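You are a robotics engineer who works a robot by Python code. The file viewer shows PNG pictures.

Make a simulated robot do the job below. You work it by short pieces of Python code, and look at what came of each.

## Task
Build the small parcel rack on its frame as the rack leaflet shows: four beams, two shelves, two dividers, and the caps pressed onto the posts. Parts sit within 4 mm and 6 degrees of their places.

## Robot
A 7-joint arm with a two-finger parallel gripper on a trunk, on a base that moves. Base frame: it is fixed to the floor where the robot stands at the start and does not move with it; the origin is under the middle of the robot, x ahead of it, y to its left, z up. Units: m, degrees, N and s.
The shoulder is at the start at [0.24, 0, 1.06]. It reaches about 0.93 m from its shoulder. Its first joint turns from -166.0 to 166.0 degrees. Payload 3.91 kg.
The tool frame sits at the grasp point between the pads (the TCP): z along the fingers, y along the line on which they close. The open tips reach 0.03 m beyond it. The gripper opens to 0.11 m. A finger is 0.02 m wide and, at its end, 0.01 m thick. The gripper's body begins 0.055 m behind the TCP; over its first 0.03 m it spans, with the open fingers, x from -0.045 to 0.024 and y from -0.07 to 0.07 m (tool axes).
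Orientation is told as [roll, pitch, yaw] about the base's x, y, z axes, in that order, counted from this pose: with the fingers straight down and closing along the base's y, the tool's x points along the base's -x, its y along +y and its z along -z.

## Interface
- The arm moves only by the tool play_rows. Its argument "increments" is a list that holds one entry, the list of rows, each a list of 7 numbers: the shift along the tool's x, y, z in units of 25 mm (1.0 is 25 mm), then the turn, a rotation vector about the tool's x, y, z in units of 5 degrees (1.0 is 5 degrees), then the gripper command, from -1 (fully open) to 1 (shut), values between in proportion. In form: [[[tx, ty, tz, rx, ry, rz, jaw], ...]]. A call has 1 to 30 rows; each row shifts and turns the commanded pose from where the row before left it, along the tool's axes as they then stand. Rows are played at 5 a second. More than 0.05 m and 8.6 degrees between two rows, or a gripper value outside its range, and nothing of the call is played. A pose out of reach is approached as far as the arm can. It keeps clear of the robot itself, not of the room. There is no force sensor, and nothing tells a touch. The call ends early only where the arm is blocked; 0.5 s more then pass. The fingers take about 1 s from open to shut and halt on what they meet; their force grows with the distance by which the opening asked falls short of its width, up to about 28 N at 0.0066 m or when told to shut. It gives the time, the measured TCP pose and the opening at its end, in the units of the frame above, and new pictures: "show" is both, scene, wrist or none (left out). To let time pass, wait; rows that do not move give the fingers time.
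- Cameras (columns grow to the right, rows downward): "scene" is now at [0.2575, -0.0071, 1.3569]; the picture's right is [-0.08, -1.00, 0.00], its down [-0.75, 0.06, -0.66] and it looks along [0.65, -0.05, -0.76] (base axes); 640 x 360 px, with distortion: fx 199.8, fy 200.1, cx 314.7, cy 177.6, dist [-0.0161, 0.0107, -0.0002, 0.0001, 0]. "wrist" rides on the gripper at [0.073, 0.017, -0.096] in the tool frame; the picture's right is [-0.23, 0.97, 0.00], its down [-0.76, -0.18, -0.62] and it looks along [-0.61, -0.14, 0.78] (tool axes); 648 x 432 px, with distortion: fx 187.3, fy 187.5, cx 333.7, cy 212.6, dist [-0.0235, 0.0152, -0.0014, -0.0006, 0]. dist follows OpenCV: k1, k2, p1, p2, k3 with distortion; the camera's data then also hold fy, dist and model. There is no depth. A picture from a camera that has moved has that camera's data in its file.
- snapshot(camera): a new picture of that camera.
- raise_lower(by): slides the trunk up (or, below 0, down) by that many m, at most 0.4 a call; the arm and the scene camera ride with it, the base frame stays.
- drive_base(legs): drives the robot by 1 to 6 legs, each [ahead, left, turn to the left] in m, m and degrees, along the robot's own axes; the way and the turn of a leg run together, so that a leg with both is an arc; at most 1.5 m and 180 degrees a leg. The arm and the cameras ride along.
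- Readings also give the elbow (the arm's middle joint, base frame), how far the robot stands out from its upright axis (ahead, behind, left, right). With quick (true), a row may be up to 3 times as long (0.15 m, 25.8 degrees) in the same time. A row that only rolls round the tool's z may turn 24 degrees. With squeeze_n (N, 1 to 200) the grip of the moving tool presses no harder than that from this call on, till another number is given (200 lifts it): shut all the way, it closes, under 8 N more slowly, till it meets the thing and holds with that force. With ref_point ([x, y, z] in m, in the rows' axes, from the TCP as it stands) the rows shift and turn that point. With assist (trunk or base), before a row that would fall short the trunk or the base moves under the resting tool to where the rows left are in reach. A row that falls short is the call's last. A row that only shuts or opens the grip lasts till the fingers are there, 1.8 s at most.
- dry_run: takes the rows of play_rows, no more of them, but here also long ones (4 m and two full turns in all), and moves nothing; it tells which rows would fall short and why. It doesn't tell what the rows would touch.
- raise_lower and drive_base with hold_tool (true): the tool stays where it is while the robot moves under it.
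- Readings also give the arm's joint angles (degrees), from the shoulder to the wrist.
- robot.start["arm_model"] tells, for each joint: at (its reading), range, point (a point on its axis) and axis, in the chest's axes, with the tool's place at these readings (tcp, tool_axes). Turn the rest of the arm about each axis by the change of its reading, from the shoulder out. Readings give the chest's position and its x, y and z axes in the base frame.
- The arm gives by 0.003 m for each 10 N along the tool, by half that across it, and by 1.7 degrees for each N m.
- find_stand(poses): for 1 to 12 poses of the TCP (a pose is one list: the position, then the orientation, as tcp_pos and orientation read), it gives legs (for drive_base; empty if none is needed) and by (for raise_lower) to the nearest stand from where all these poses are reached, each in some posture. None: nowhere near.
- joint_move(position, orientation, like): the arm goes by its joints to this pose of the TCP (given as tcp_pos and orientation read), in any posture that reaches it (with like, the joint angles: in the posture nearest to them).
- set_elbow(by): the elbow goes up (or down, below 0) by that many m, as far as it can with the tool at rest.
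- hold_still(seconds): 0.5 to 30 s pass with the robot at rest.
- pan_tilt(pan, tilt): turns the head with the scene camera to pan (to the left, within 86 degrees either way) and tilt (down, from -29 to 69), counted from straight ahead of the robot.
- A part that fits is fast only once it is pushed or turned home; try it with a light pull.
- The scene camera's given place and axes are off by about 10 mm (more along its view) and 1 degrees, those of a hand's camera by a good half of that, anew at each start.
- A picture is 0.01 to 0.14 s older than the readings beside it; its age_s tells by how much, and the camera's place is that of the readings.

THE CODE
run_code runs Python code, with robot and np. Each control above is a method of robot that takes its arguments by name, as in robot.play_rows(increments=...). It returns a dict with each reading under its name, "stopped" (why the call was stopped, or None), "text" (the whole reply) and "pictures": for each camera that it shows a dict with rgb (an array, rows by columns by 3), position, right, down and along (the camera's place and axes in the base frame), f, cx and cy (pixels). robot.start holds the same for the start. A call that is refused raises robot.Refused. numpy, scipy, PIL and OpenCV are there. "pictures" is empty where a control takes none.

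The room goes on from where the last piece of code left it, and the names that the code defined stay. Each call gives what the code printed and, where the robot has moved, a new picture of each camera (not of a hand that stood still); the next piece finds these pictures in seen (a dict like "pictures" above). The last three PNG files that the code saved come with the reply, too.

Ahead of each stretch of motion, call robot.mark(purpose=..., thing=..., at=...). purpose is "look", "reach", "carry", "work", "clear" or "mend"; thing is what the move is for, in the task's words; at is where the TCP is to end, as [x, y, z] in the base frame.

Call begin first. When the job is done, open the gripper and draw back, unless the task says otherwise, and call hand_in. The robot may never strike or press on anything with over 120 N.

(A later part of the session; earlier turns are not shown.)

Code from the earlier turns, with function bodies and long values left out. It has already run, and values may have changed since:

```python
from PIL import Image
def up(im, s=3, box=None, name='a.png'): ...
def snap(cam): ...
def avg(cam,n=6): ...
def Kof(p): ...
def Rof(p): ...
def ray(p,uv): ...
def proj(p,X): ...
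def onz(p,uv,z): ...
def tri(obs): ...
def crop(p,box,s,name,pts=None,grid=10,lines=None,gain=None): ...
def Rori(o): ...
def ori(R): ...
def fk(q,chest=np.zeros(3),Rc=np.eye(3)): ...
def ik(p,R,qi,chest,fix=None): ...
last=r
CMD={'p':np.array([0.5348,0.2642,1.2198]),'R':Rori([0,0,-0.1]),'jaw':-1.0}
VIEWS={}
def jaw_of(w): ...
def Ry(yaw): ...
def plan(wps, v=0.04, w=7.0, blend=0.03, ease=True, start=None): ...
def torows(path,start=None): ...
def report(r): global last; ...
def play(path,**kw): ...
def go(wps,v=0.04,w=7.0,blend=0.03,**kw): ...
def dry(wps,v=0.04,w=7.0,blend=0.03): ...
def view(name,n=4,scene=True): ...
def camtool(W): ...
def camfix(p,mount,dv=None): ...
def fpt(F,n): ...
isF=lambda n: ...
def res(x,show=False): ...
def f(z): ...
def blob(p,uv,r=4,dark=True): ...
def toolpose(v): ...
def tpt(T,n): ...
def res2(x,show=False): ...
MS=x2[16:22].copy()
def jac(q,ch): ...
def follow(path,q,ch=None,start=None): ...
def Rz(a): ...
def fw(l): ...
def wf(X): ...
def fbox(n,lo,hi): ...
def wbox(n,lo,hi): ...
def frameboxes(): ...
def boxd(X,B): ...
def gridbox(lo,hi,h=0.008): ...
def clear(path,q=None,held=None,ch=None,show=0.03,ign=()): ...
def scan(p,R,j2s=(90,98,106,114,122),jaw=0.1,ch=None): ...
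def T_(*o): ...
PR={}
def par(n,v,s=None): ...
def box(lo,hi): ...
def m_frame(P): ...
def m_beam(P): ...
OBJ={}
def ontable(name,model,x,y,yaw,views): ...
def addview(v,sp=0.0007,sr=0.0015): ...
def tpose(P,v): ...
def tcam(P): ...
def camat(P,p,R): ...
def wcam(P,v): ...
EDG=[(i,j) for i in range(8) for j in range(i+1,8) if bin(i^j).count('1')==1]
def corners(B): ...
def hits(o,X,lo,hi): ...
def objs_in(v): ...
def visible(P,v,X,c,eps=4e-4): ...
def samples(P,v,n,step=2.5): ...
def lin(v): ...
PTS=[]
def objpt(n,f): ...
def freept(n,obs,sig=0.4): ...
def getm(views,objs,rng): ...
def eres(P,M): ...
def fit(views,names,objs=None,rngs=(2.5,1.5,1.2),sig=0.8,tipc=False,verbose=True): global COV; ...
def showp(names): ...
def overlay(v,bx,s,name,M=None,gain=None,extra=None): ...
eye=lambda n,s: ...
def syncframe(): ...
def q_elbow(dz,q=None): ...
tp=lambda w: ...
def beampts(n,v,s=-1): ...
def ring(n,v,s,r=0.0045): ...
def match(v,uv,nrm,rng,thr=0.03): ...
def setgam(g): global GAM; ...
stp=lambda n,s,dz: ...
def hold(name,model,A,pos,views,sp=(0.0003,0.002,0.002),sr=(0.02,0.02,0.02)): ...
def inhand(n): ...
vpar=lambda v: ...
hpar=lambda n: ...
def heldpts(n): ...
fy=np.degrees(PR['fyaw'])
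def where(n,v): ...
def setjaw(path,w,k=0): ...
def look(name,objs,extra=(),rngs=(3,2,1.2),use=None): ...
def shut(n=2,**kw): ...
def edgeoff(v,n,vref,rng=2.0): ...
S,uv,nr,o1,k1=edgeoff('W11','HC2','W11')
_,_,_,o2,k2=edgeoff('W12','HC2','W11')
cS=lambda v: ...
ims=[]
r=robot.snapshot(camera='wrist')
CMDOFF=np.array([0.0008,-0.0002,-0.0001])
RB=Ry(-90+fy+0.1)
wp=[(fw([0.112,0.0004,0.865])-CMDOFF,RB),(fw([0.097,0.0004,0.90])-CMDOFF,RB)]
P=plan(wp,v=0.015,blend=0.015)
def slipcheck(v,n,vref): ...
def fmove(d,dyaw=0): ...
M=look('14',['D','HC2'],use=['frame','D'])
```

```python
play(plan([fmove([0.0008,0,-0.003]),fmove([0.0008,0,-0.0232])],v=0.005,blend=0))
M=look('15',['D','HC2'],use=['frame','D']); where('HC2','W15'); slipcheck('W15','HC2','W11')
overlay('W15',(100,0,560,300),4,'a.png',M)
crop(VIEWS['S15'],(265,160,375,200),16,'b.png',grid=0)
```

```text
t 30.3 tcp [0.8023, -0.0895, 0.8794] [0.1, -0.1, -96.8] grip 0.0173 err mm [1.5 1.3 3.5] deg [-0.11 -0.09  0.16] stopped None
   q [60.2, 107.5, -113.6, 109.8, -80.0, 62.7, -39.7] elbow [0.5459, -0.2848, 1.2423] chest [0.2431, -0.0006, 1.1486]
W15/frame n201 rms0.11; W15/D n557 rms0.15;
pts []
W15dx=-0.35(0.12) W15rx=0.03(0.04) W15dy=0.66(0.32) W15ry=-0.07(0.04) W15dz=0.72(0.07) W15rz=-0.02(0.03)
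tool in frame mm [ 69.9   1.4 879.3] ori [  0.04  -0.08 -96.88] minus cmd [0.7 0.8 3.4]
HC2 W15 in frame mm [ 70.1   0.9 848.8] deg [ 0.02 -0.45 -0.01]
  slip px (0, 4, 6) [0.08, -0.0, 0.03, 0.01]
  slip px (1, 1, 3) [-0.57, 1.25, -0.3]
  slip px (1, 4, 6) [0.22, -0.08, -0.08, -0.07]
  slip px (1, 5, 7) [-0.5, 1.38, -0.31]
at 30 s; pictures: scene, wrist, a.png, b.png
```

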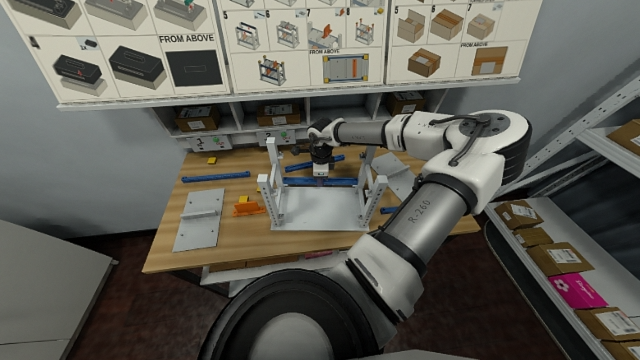

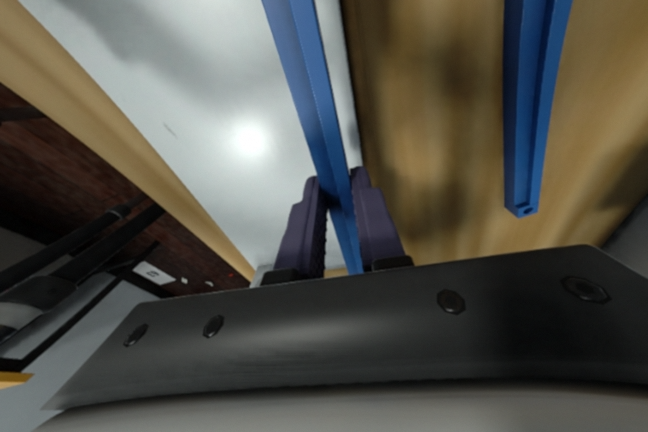

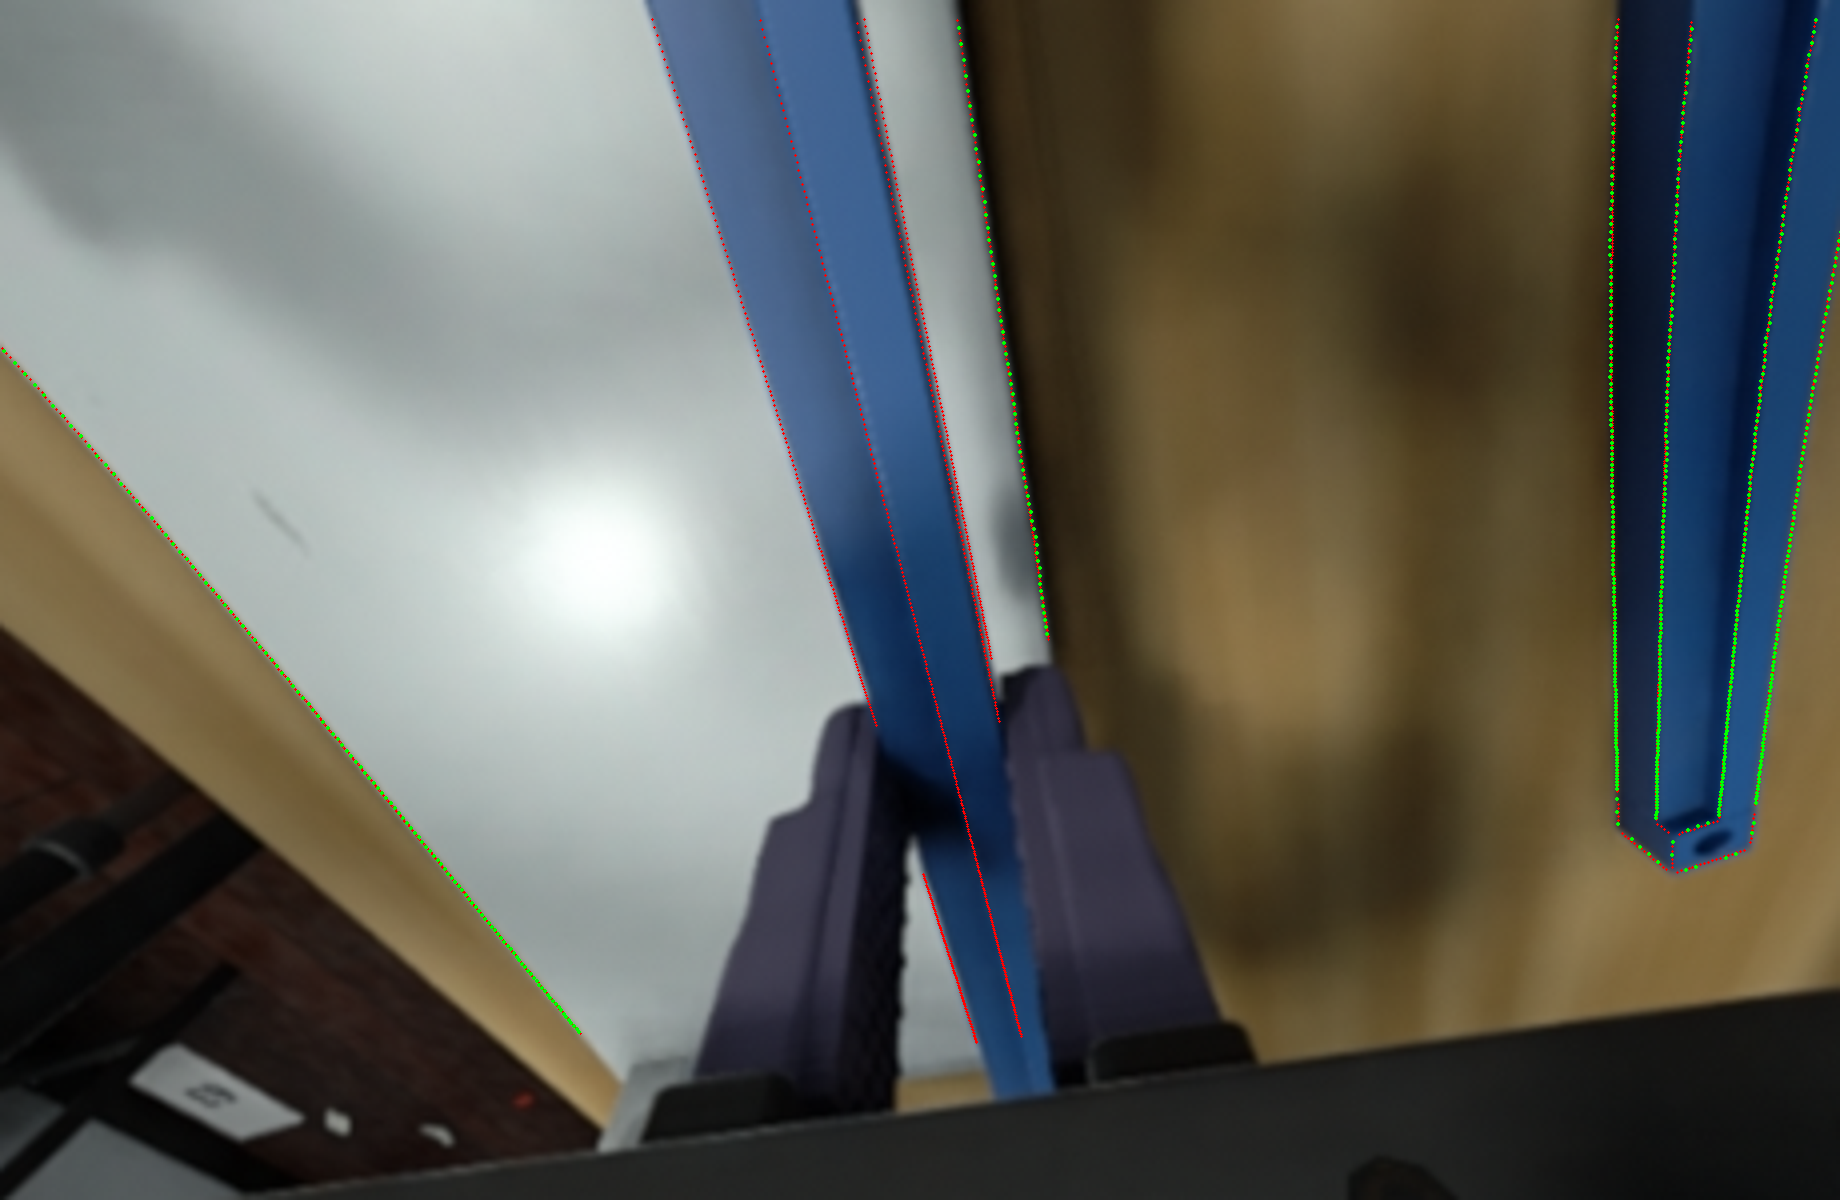

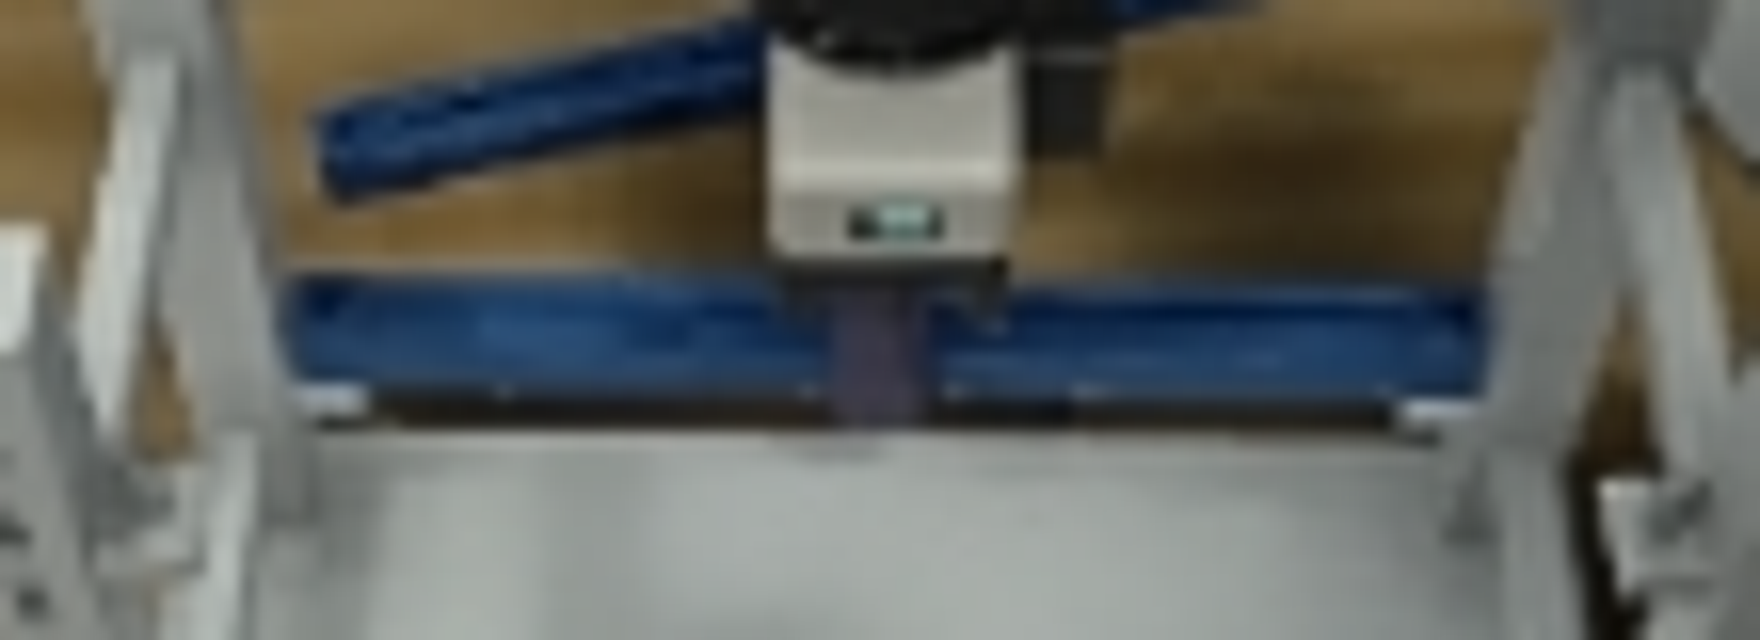

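```python
robot.mark(purpose="work", thing="lower rear beam", at=list(fw([0.07,0,0.877])))
play(plan([fmove([0,0.0005,-0.003])],v=0.005,blend=0))
M=look('16',['D','HC2'],use=['frame','D']); where('HC2','W16'); slipcheck('W16','HC2','W11')
crop(VIEWS['S16'],(265,160,375,200),16,'b.png',grid=0)
```

```text
t 30.7 tcp [0.8022, -0.0895, 0.8793] [0.1, -0.1, -96.8] grip 0.0173 err mm [1.3 0.8 6.4] deg [-0.11 -0.09  0.16] stopped None
   q [60.2, 107.5, -113.6, 109.7, -80.1, 62.7, -39.7] elbow [0.5459, -0.2848, 1.2423] chest [0.2422, -0.0008, 1.1488]
W16/frame n201 rms0.08; W16/D n558 rms0.16;
pts []
W16dx=-0.35(0.12) W16rx=0.05(0.04) W16dy=0.60(0.32) W16ry=-0.12(0.04) W16dz=1.72(0.07) W16rz=-0.03(0.03)
tool in frame mm [ 69.8   1.5 879.2] ori [  0.15  -0.08 -96.91] minus cmd [0.6 0.4 6.3]
HC2 W16 in frame mm [ 70.1   1.  848.8] deg [ 0.02 -0.56 -0.03]
  slip px (0, 4, 6) [0.01, -0.04, 0.01, 0.01]
  slip px (1, 1, 3) [-0.57, 1.27, -0.3]
  slip px (1, 4, 6) [0.11, -0.13, -0.15, -0.02]
  slip px (1, 5, 7) [-0.53, 1.37, -0.27]
at 31 s; pictures: scene, wrist, b.png
```

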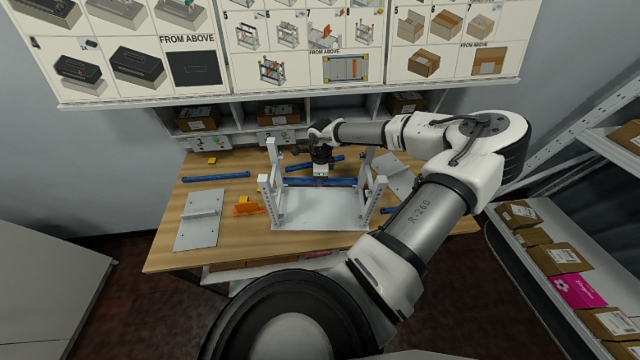

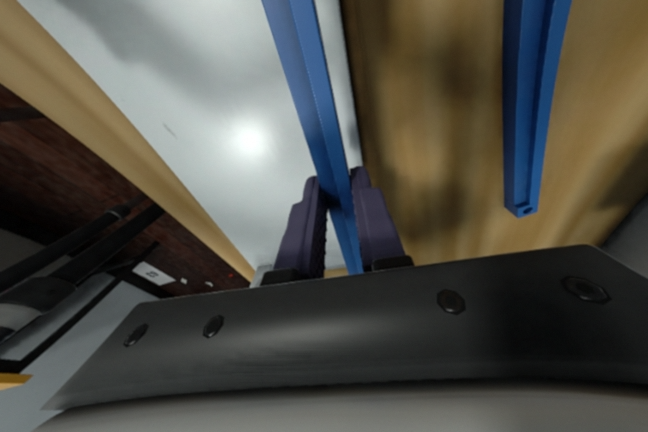

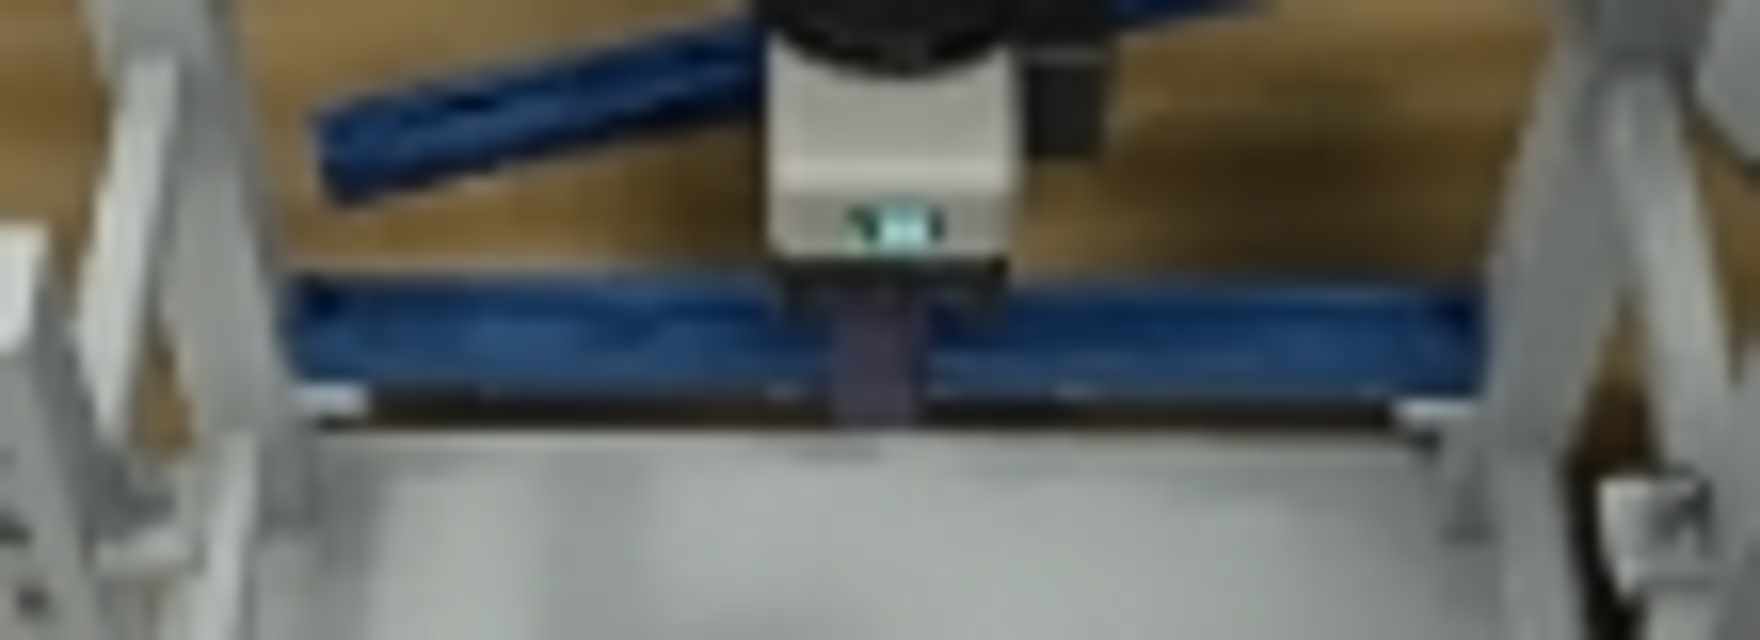

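```python
par('z1',0.8487,0.0005)
def inframe(name,model,l,yaw,views,sp=0.0008):
    for k,c in enumerate('xyz'): par(name+c,l[k],sp)
    par(name+'yaw',np.radians(yaw),0.004)
    OBJ[name]=dict(model=model,views=views,pose=lambda P,v,n=name:(np.array([P['fx'],P['fy'],0])+Rz(P['fyaw'])@np.array([P[n+c] for c in 'xyz']),Rz(P['fyaw']+P[n+'yaw'])))
inframe('LB',m_beam,[0.07,0.0005,0.8487],0,[])
fbox('beamLB',[.061,-.136,.8487],[.079,.136,.869])
# front beam on the right
cS=lambda v:camfix(VIEWS[v],MS)
a=onz(cS('S0'),[(384.7,183.8),(451,178.5)],0.801); print(a,np.degrees(np.arctan2(a[1,0]-a[0,0],a[0,1]-a[1,1])))
ontable('B',m_beam,0.693,-0.442,181.5,['W1','W2','W3','W4'])
PTS+=[('W4',eye('B',-1),(326,241.8),.4),('W3',eye('B',-1),(272.8,185.6),.4),('W2',eye('B',-1),(198.3,157.8),.4),('W2',eye('B',1),(123.3,190.3),.6)]
M=fit(['W1','W2','W3','W4'],['Bx','By','Byaw'],objs=['B'],rngs=(3,2,1.2)); showp(['Bx','By','Byaw'])
print('div2 holes',onz(cS('S0'),[(416.7,197.7),(443.5,195.5)],0.786))
wbox('div2',[0.61,-0.52,0.78],[0.65,-0.39,0.84])
Bp=np.array([PR['Bx'],PR['By'],0]); RBg=Ry(-90+np.degrees(PR['Byaw'])-180)
wp=[(fw([0.068,0,0.915]),),(fw([0.01,-0.03,1.04]),),(fw([0.0,-0.25,1.04]),),(Bp+[0,0.065,0.94],RBg)]
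P=setjaw(plan(wp,blend=[0.02,0.05,0.05]),0.04); q=clear(P,show=0.035)
clear(plan([(Bp+[0,0,0.85],RBg,jaw_of(.04)),(Bp+[0,0,0.812],)],start=dict(p=P[-1][0],R=P[-1][1],jaw=P[-1][2])),q,show=0.035)
```

```text
[[ 0.6918 -0.3145  0.801 ]
 [ 0.6953 -0.5712  0.801 ]] 0.7921156620187163
W1/B n2 rms0.48; W2/B n26 rms0.33; W3/B n5 rms0.22; W4/B n10 rms0.25;
pts []
Bx=691.90(0.30) By=-440.82(0.63) Byaw=180.76(0.16)
div2 holes [[ 0.632  -0.4158  0.786 ]
 [ 0.6328 -0.5161  0.786 ]]
14 rows; q end [  96.  107. -105.  101.  -76.   73.  -89.] elbow [ 0.3444 -0.3494  1.2418] limit margins [68.  3. 35. 28. 86. 37. 83.]
    [('fing', 'beamLB', 10, 0), ('fing', 'postBR', 15, 7), ('cam', 'upbrBL', 20, 0), ('fing', 'postFR', 25, 8), ('fing', 'upbrBR', 25, 6), ('cam', 'postBR', 31, 11)]
5 rows; q end [  91.   94. -114.   86.  -84.   66.  -99.] elbow [ 0.3687 -0.361   1.1584] limit margins [69. 19. 33. 48. 80. 43. 73.]
    [('fing', 'div2', 4, 3), ('body', 'div2', 27, 4)]
at 31 s; pictures: none, as the robot has not moved
```

```python
def release(w,up_=0.0):
    p=CMD['p']+[0,0,up_]; P=([(p,CMD['R'].copy(),CMD['jaw'])] if up_ else [])+[(p,CMD['R'].copy(),jaw_of(w))]
    return play(P)
robot.mark(purpose="clear", thing="lower rear beam", at=list(fw([0.01,-0.03,1.04])))
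release(0.04,0.0055)
assert last['grip_width']>0.03
robot.mark(purpose="reach", thing="lower front beam", at=list(Bp+[0,0,0.812]))
wp=[(fw([0.068,0,0.915]),),(fw([0.0,-0.03,1.04]),),(fw([0.0,-0.25,1.04]),),(Bp+[0,0.06,0.94],RBg)]
go(wp,blend=[0.02,0.05,0.05])
M=look('17',['B'],extra=['Bx','By','Byaw'],use=['B'],rngs=(4,2,1.2))
overlay('W17',(100,0,560,300),4,'a.png',M)
crop(VIEWS['S17'],(255,150,385,235),14,'b.png',grid=0)
```

```text
t 31.6 tcp [0.8017, -0.0901, 0.8772] [0.1, -0.1, -96.8] grip 0.0402 err mm [ 0.8  0.2 -1.2] deg [-0.11 -0.09  0.16] stopped None
   q [60.3, 107.6, -113.6, 109.9, -80.1, 62.6, -39.6] elbow [0.5453, -0.288, 1.244] chest [0.2442, 0.0004, 1.1489]
t 34.9 tcp [0.6929, -0.3815, 0.9402] [0.0, -0.1, -88.9] grip 0.0402 err mm [ 1.  -0.7  0.2] deg [-0.1  -0.    0.34] stopped None
   q [97.2, 96.3, -95.4, 100.2, -84.8, 83.7, -88.7] elbow [0.3398, -0.3617, 1.1833] chest [0.2443, -0.0008, 1.1455]
W17/B n285 rms0.21;
pts []
W17dx=0.01(0.70) W17rx=-0.02(0.08) W17dy=0.00(0.70) W17ry=0.02(0.08) W17dz=-0.08(0.60) W17rz=0.00(0.09) Bx=692.35(0.74) By=-441.86(0.76) Byaw=180.74(0.10)
tool in frame mm [  -2.4 -300.9  940.1] ori [ -0.06  -0.13 -88.91] minus cmd [ 0.7 -0.2  0.1]
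at 35 s; pictures: scene, wrist, a.png, b.png
```

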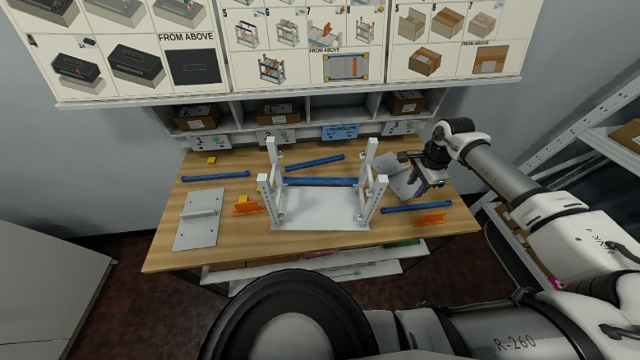

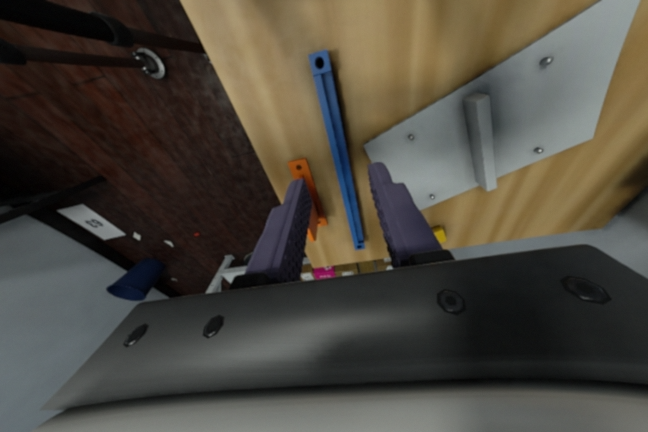

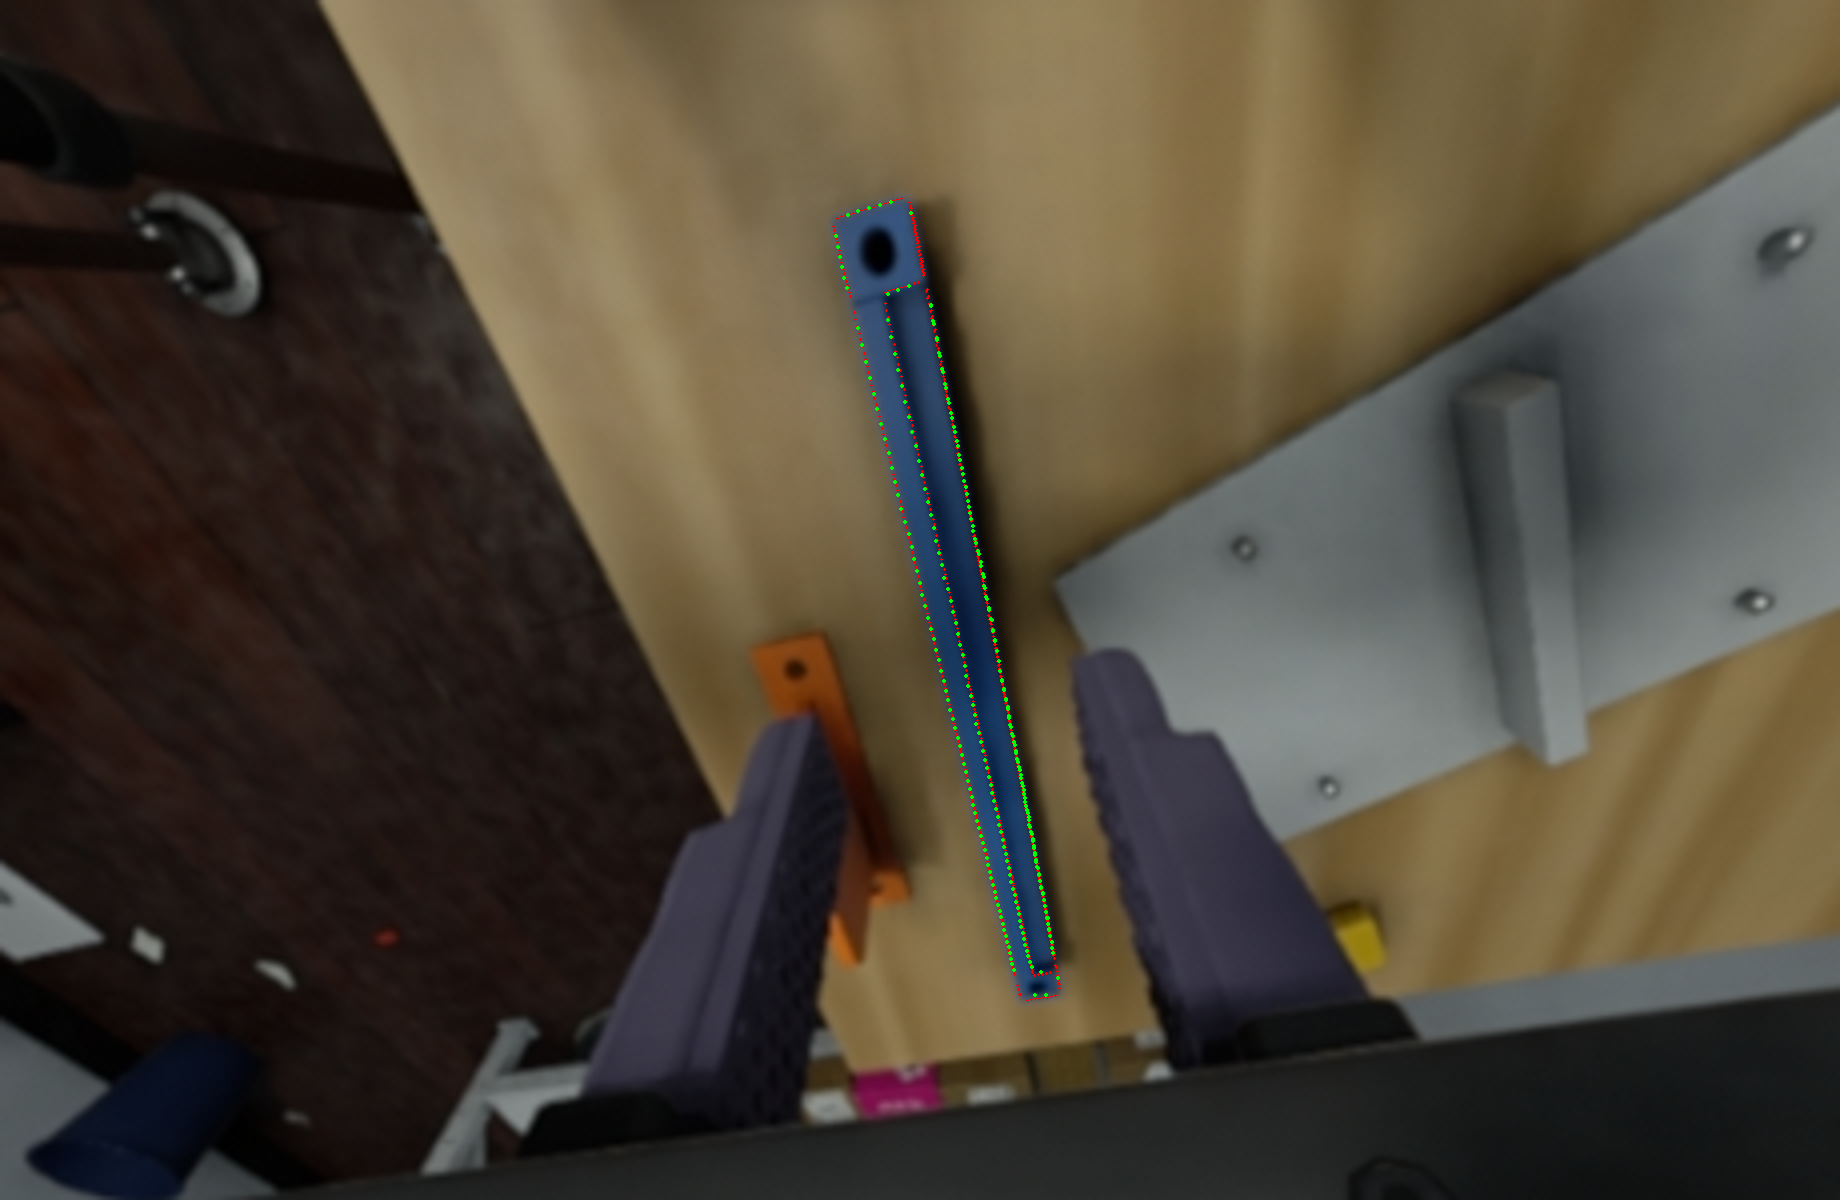

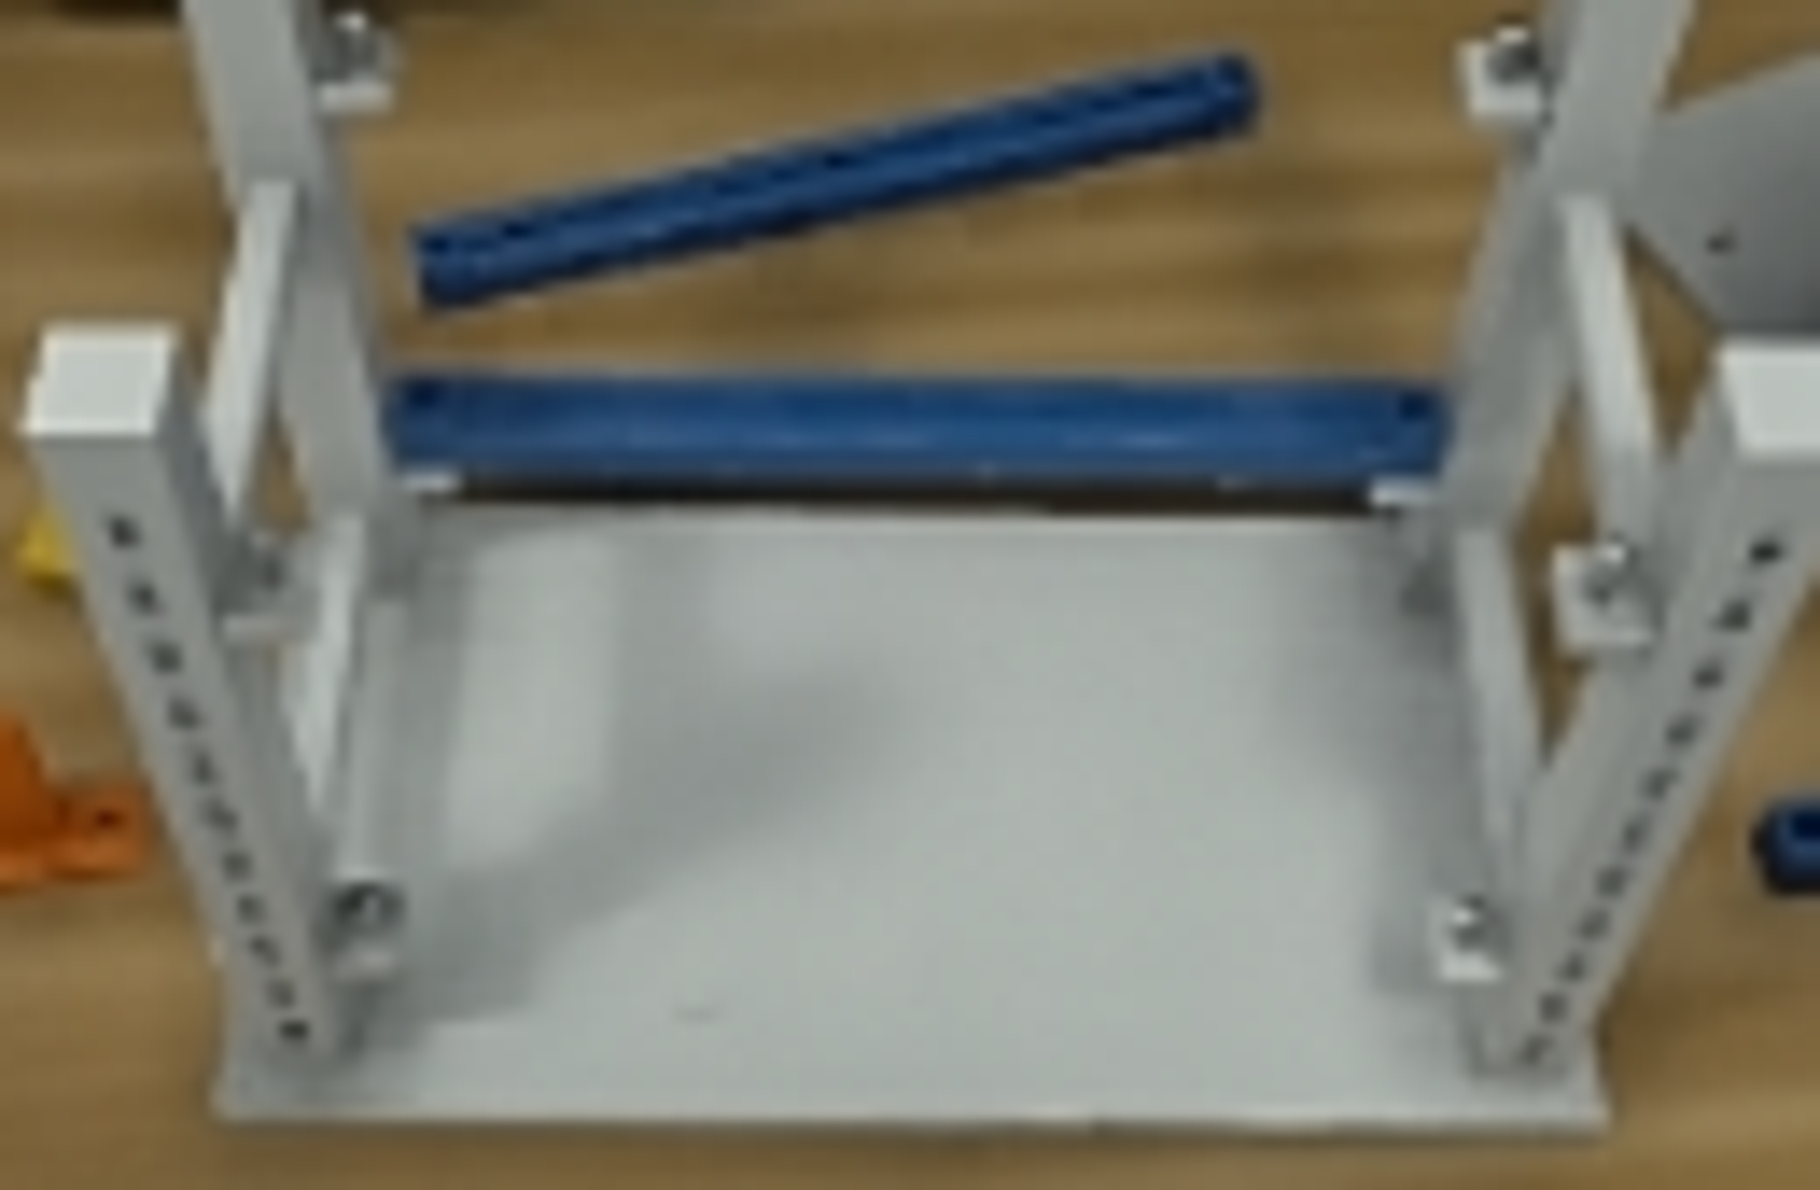

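```python
W17=VIEWS['W17']
PTS+=[('W17',eye('B',-1),blob(W17,(319.3,62.5),8),.3),('W17',eye('B',1),blob(W17,(359.2,246.5),2),.5)]
c=wcam(PR,'W17'); print('shelf2 corners',onz(c,[(363.5,145),(594,138.5)],0.785),'pegs',onz(c,[(411,137),(432,196.5),(538,150.3),(545,62)],0.79))
print('rib top',[tri([(c,a),(wcam(PR,'W4'),b)]) for a,b in [((476,101),(395.5,253)),((489.5,95.5),(400.5,251))]], onz(c,[(463,97.5),(478,92.5)],0.785))
c2=wcam(PR,'W2'); print('shelf1',onz(c2,[(463.5,137.7),(536.3,111.8)],0.785),onz(c2,[(479.5,29.5),(474.8,110.2),(532,87.5)],0.788))
crop(W17,(355,0,648,240),6,'a.png')
crop(W17,(275,145,345,250),12,'b.png')
crop(VIEWS['S17'],(165,180,275,260),14,'c.png')
```

```text
shelf2 corners [[ 0.7229 -0.4036  0.785 ]
 [ 0.9951 -0.4564  0.785 ]] pegs [[ 0.7792 -0.4041  0.79  ]
 [ 0.8127 -0.4979  0.79  ]
 [ 0.9345 -0.4544  0.79  ]
 [ 0.9004 -0.3613  0.79  ]]
rib top [(array([ 0.8307, -0.3739,  0.8135]), [array([-0.8, -0.2]), array([0.3, 0.2])]), (array([ 0.8422, -0.3719,  0.8124]), [array([-1.3, -0.3]), array([0.5, 0.3])])] [[ 0.8346 -0.3753  0.785 ]
 [ 0.8492 -0.3739  0.785 ]]
shelf1 [[0.8636 0.2873 0.785 ]
 [0.8598 0.4282 0.785 ]] [[0.6795 0.2985 0.788 ]
 [0.8094 0.3047 0.788 ]
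 [0.8057 0.4048 0.788 ]]
at 35 s; pictures: a.png, b.png, c.png
```

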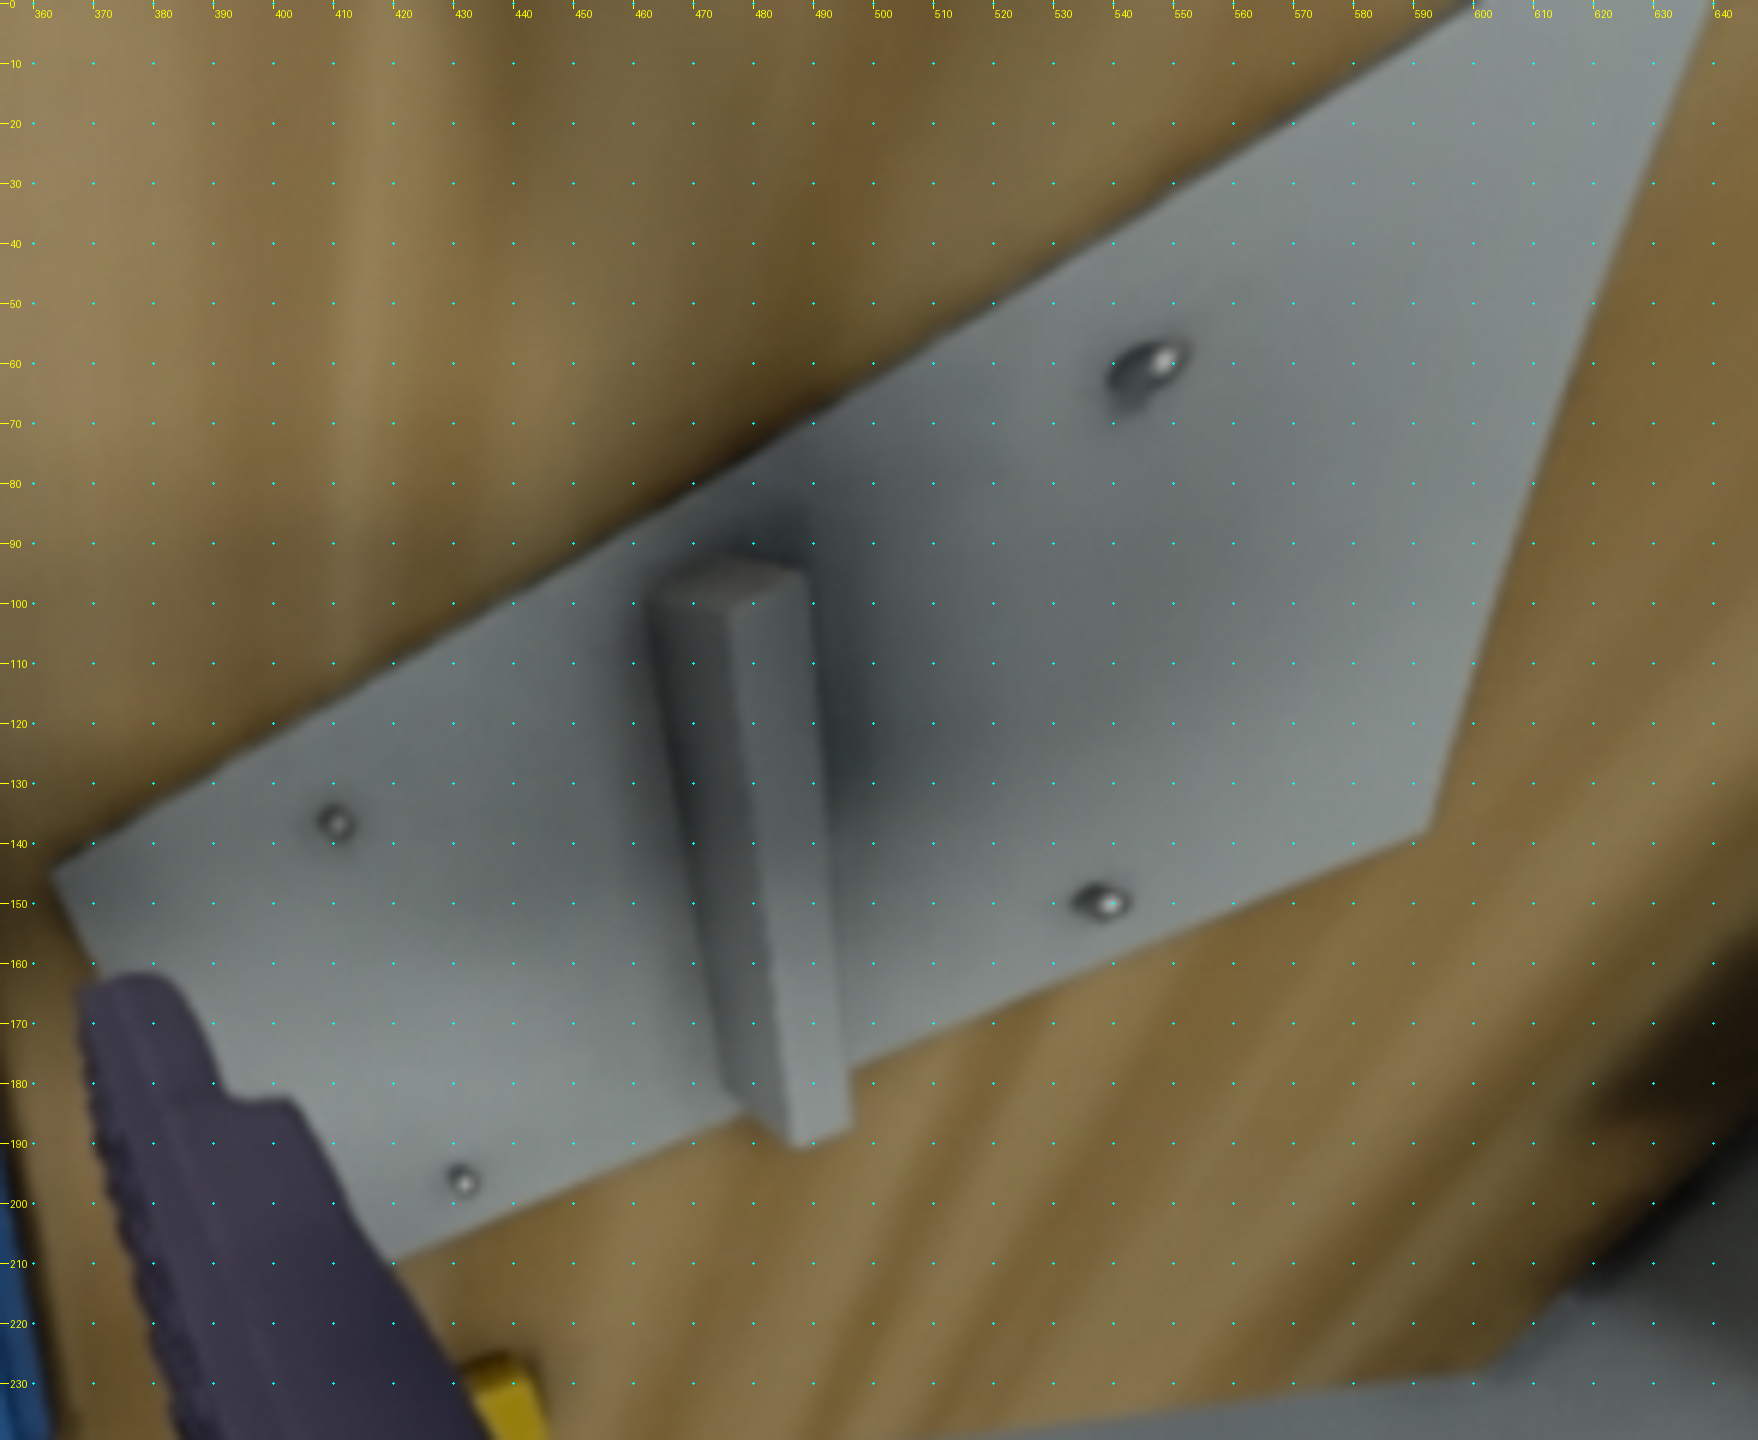

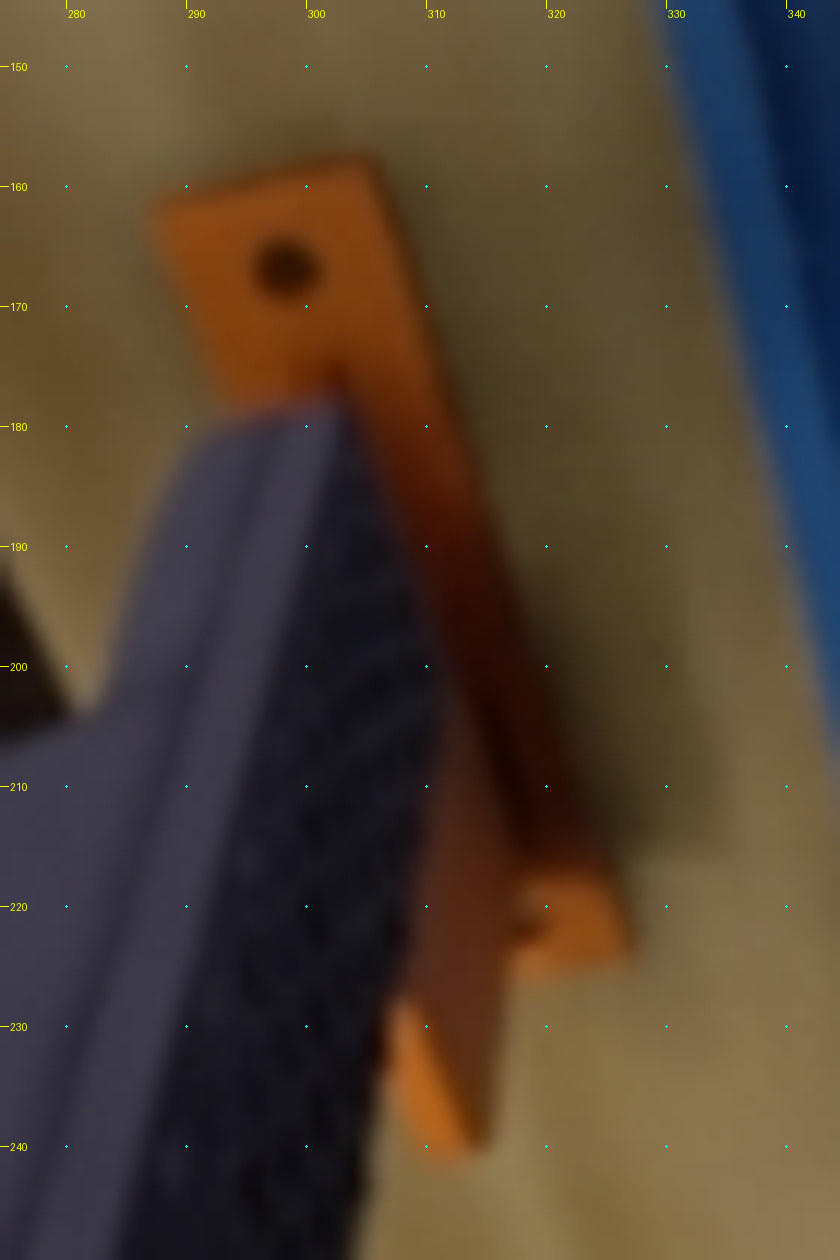

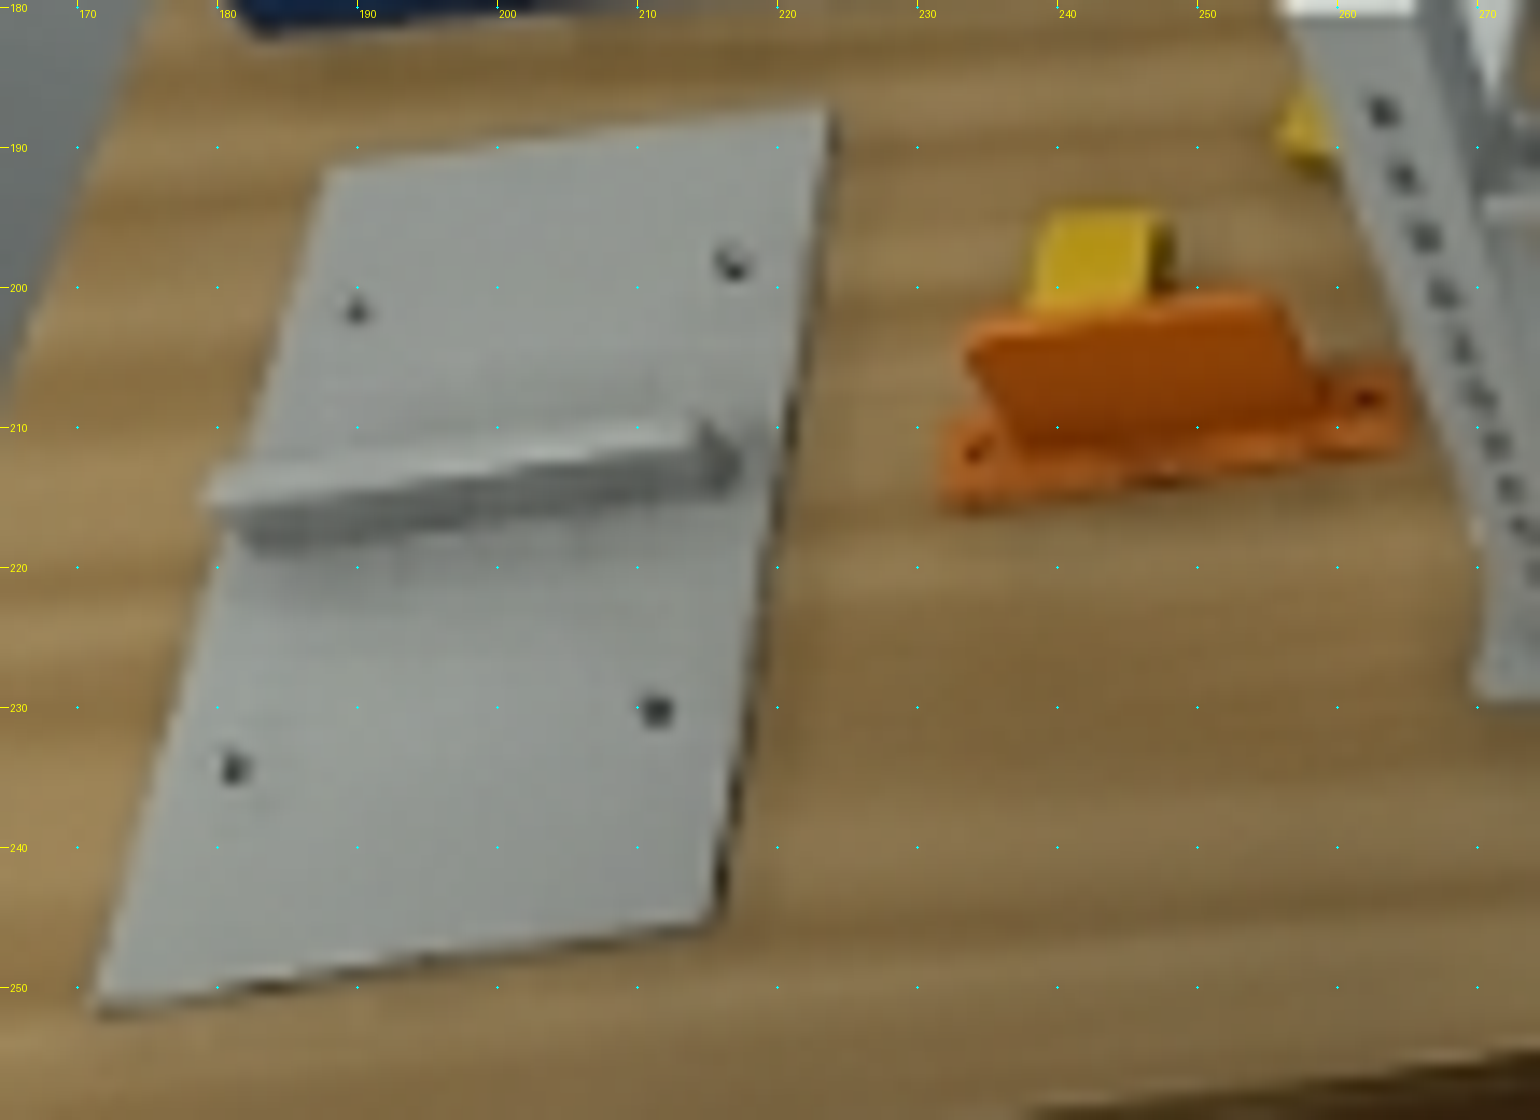

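```python
for n,v in dict(SL=.239,SW=.141,ST=.004,RL=.12,RT=.012,RH=.031).items(): par(n,v,0.003)
def m_shelf(P): return [box([-P['SW']/2,-P['SL']/2,0],[P['SW']/2,P['SL']/2,P['ST']]),box([-P['RL']/2,-P['RT']/2,P['ST']],[P['RL']/2,P['RT']/2,P['RH']])]
ontable('S2',m_shelf,.8567,-.4294,-70.5,['W3','W4','W17']); ontable('S1',m_shelf,.7428,.352,-87.3,['W1','W2'])
SP=['SL','SW','ST','RL','RT','RH']; opar=lambda n:[n+'x',n+'y',n+'yaw']
M=fit(['W1','W2','W3','W4','W17'],SP+opar('S1')+opar('S2')+opar('B')+vpar('W17')+['BL','Bend','Beye'],objs=['S1','S2','B'],rngs=(4,3,2,1.2)); showp(SP+opar('S1')+opar('S2')+opar('B')+vpar('W17')+['BL','Bend','Beye'])
overlay('W17',(300,0,648,260),5,'a.png',M)
p,R=tpose(PR,'W17'); print(p-CMD['p'])
CMDOFF=np.array([0.0007,-0.0003,0.0])
Bp=np.array([PR['Bx'],PR['By'],0]); RBg=Ry(-90+np.degrees(PR['Byaw'])-180-0.2)
wp=[(Bp+[0,0,0.86]-CMDOFF,RBg),(Bp+[0,0,0.8122]-CMDOFF,)]
P=plan(wp,v=[0.035,0.016],blend=0.02); clear(P); play(P)
M=look('18',['B','S2'],use=['B','S2'])
p,R=tpose(PR,'W18'); pc,_=OBJ['B']['pose'](PR,'W18'); h=R.T@(pc-p); print('beam in hand',h)
```

```text
W1/B n2 rms0.51; W1/S1 n125 rms0.12; W2/B n26 rms0.33; W2/S1 n151 rms0.08; W3/B n5 rms0.21; W3/S2 n38 rms0.17; W4/B n10 rms0.25; W4/S2 n12 rms0.42; W17/B n284 rms0.21; W17/S2 n194 rms0.21;
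pts []
SL=237.87(0.61) SW=139.76(0.51) ST=4.28(0.59) RL=119.25(0.69) RT=10.99(0.17) RH=31.47(0.57) S1x=742.15(0.21) S1y=352.45(0.30) S1yaw=-87.65(0.14) S2x=856.58(0.38) S2y=-428.19(0.60) S2yaw=-70.39(0.13) Bx=691.95(0.25) By=-441.20(0.52) Byaw=180.76(0.08) W17dx=-0.32(0.29) W17rx=0.01(0.08) W17dy=0.86(0.46) W17ry=0.05(0.07) W17dz=0.06(0.42) W17rz=0.01(0.07) BL=271.63(0.85) Bend=15.57(0.40) Beye=128.20(0.32)
[0.0003 0.0007 0.0003]
8 rows; q end [  94.   86. -105.   86.  -93.   75.  -98.] elbow [ 0.3517 -0.3602  1.112 ] limit margins [67. 29. 42. 48. 71. 32. 74.]
    [('fing', 'div2', 3, 5), ('body', 'div2', 27, 7)]
t 36.8 tcp [0.6937, -0.441, 0.8112] [-0.2, 0.0, -89.5] grip 0.0402 err mm [ 2.4 -0.1 -1. ] deg [-0.    0.2  -0.06] stopped None
   q [93.6, 86.2, -105.0, 85.2, -92.6, 75.0, -98.2] elbow [0.3552, -0.3607, 1.1104] chest [0.2443, -0.0009, 1.1455]
W18/B n227 rms0.32; W18/S2 n87 rms0.44;
pts []
W18dx=1.00(0.07) W18rx=-0.07(0.08) W18dy=0.84(0.13) W18ry=0.00(0.07) W18dz=-0.15(0.23) W18rz=-0.15(0.04)
tool in frame mm [   6.  -359.3  811.8] ori [ -0.21  -0.03 -89.58] minus cmd [ 2.4  0.9 -0.4]
beam in hand [-0.0012 -0.0016  0.0308]
at 37 s; pictures: scene, wrist, a.png
```

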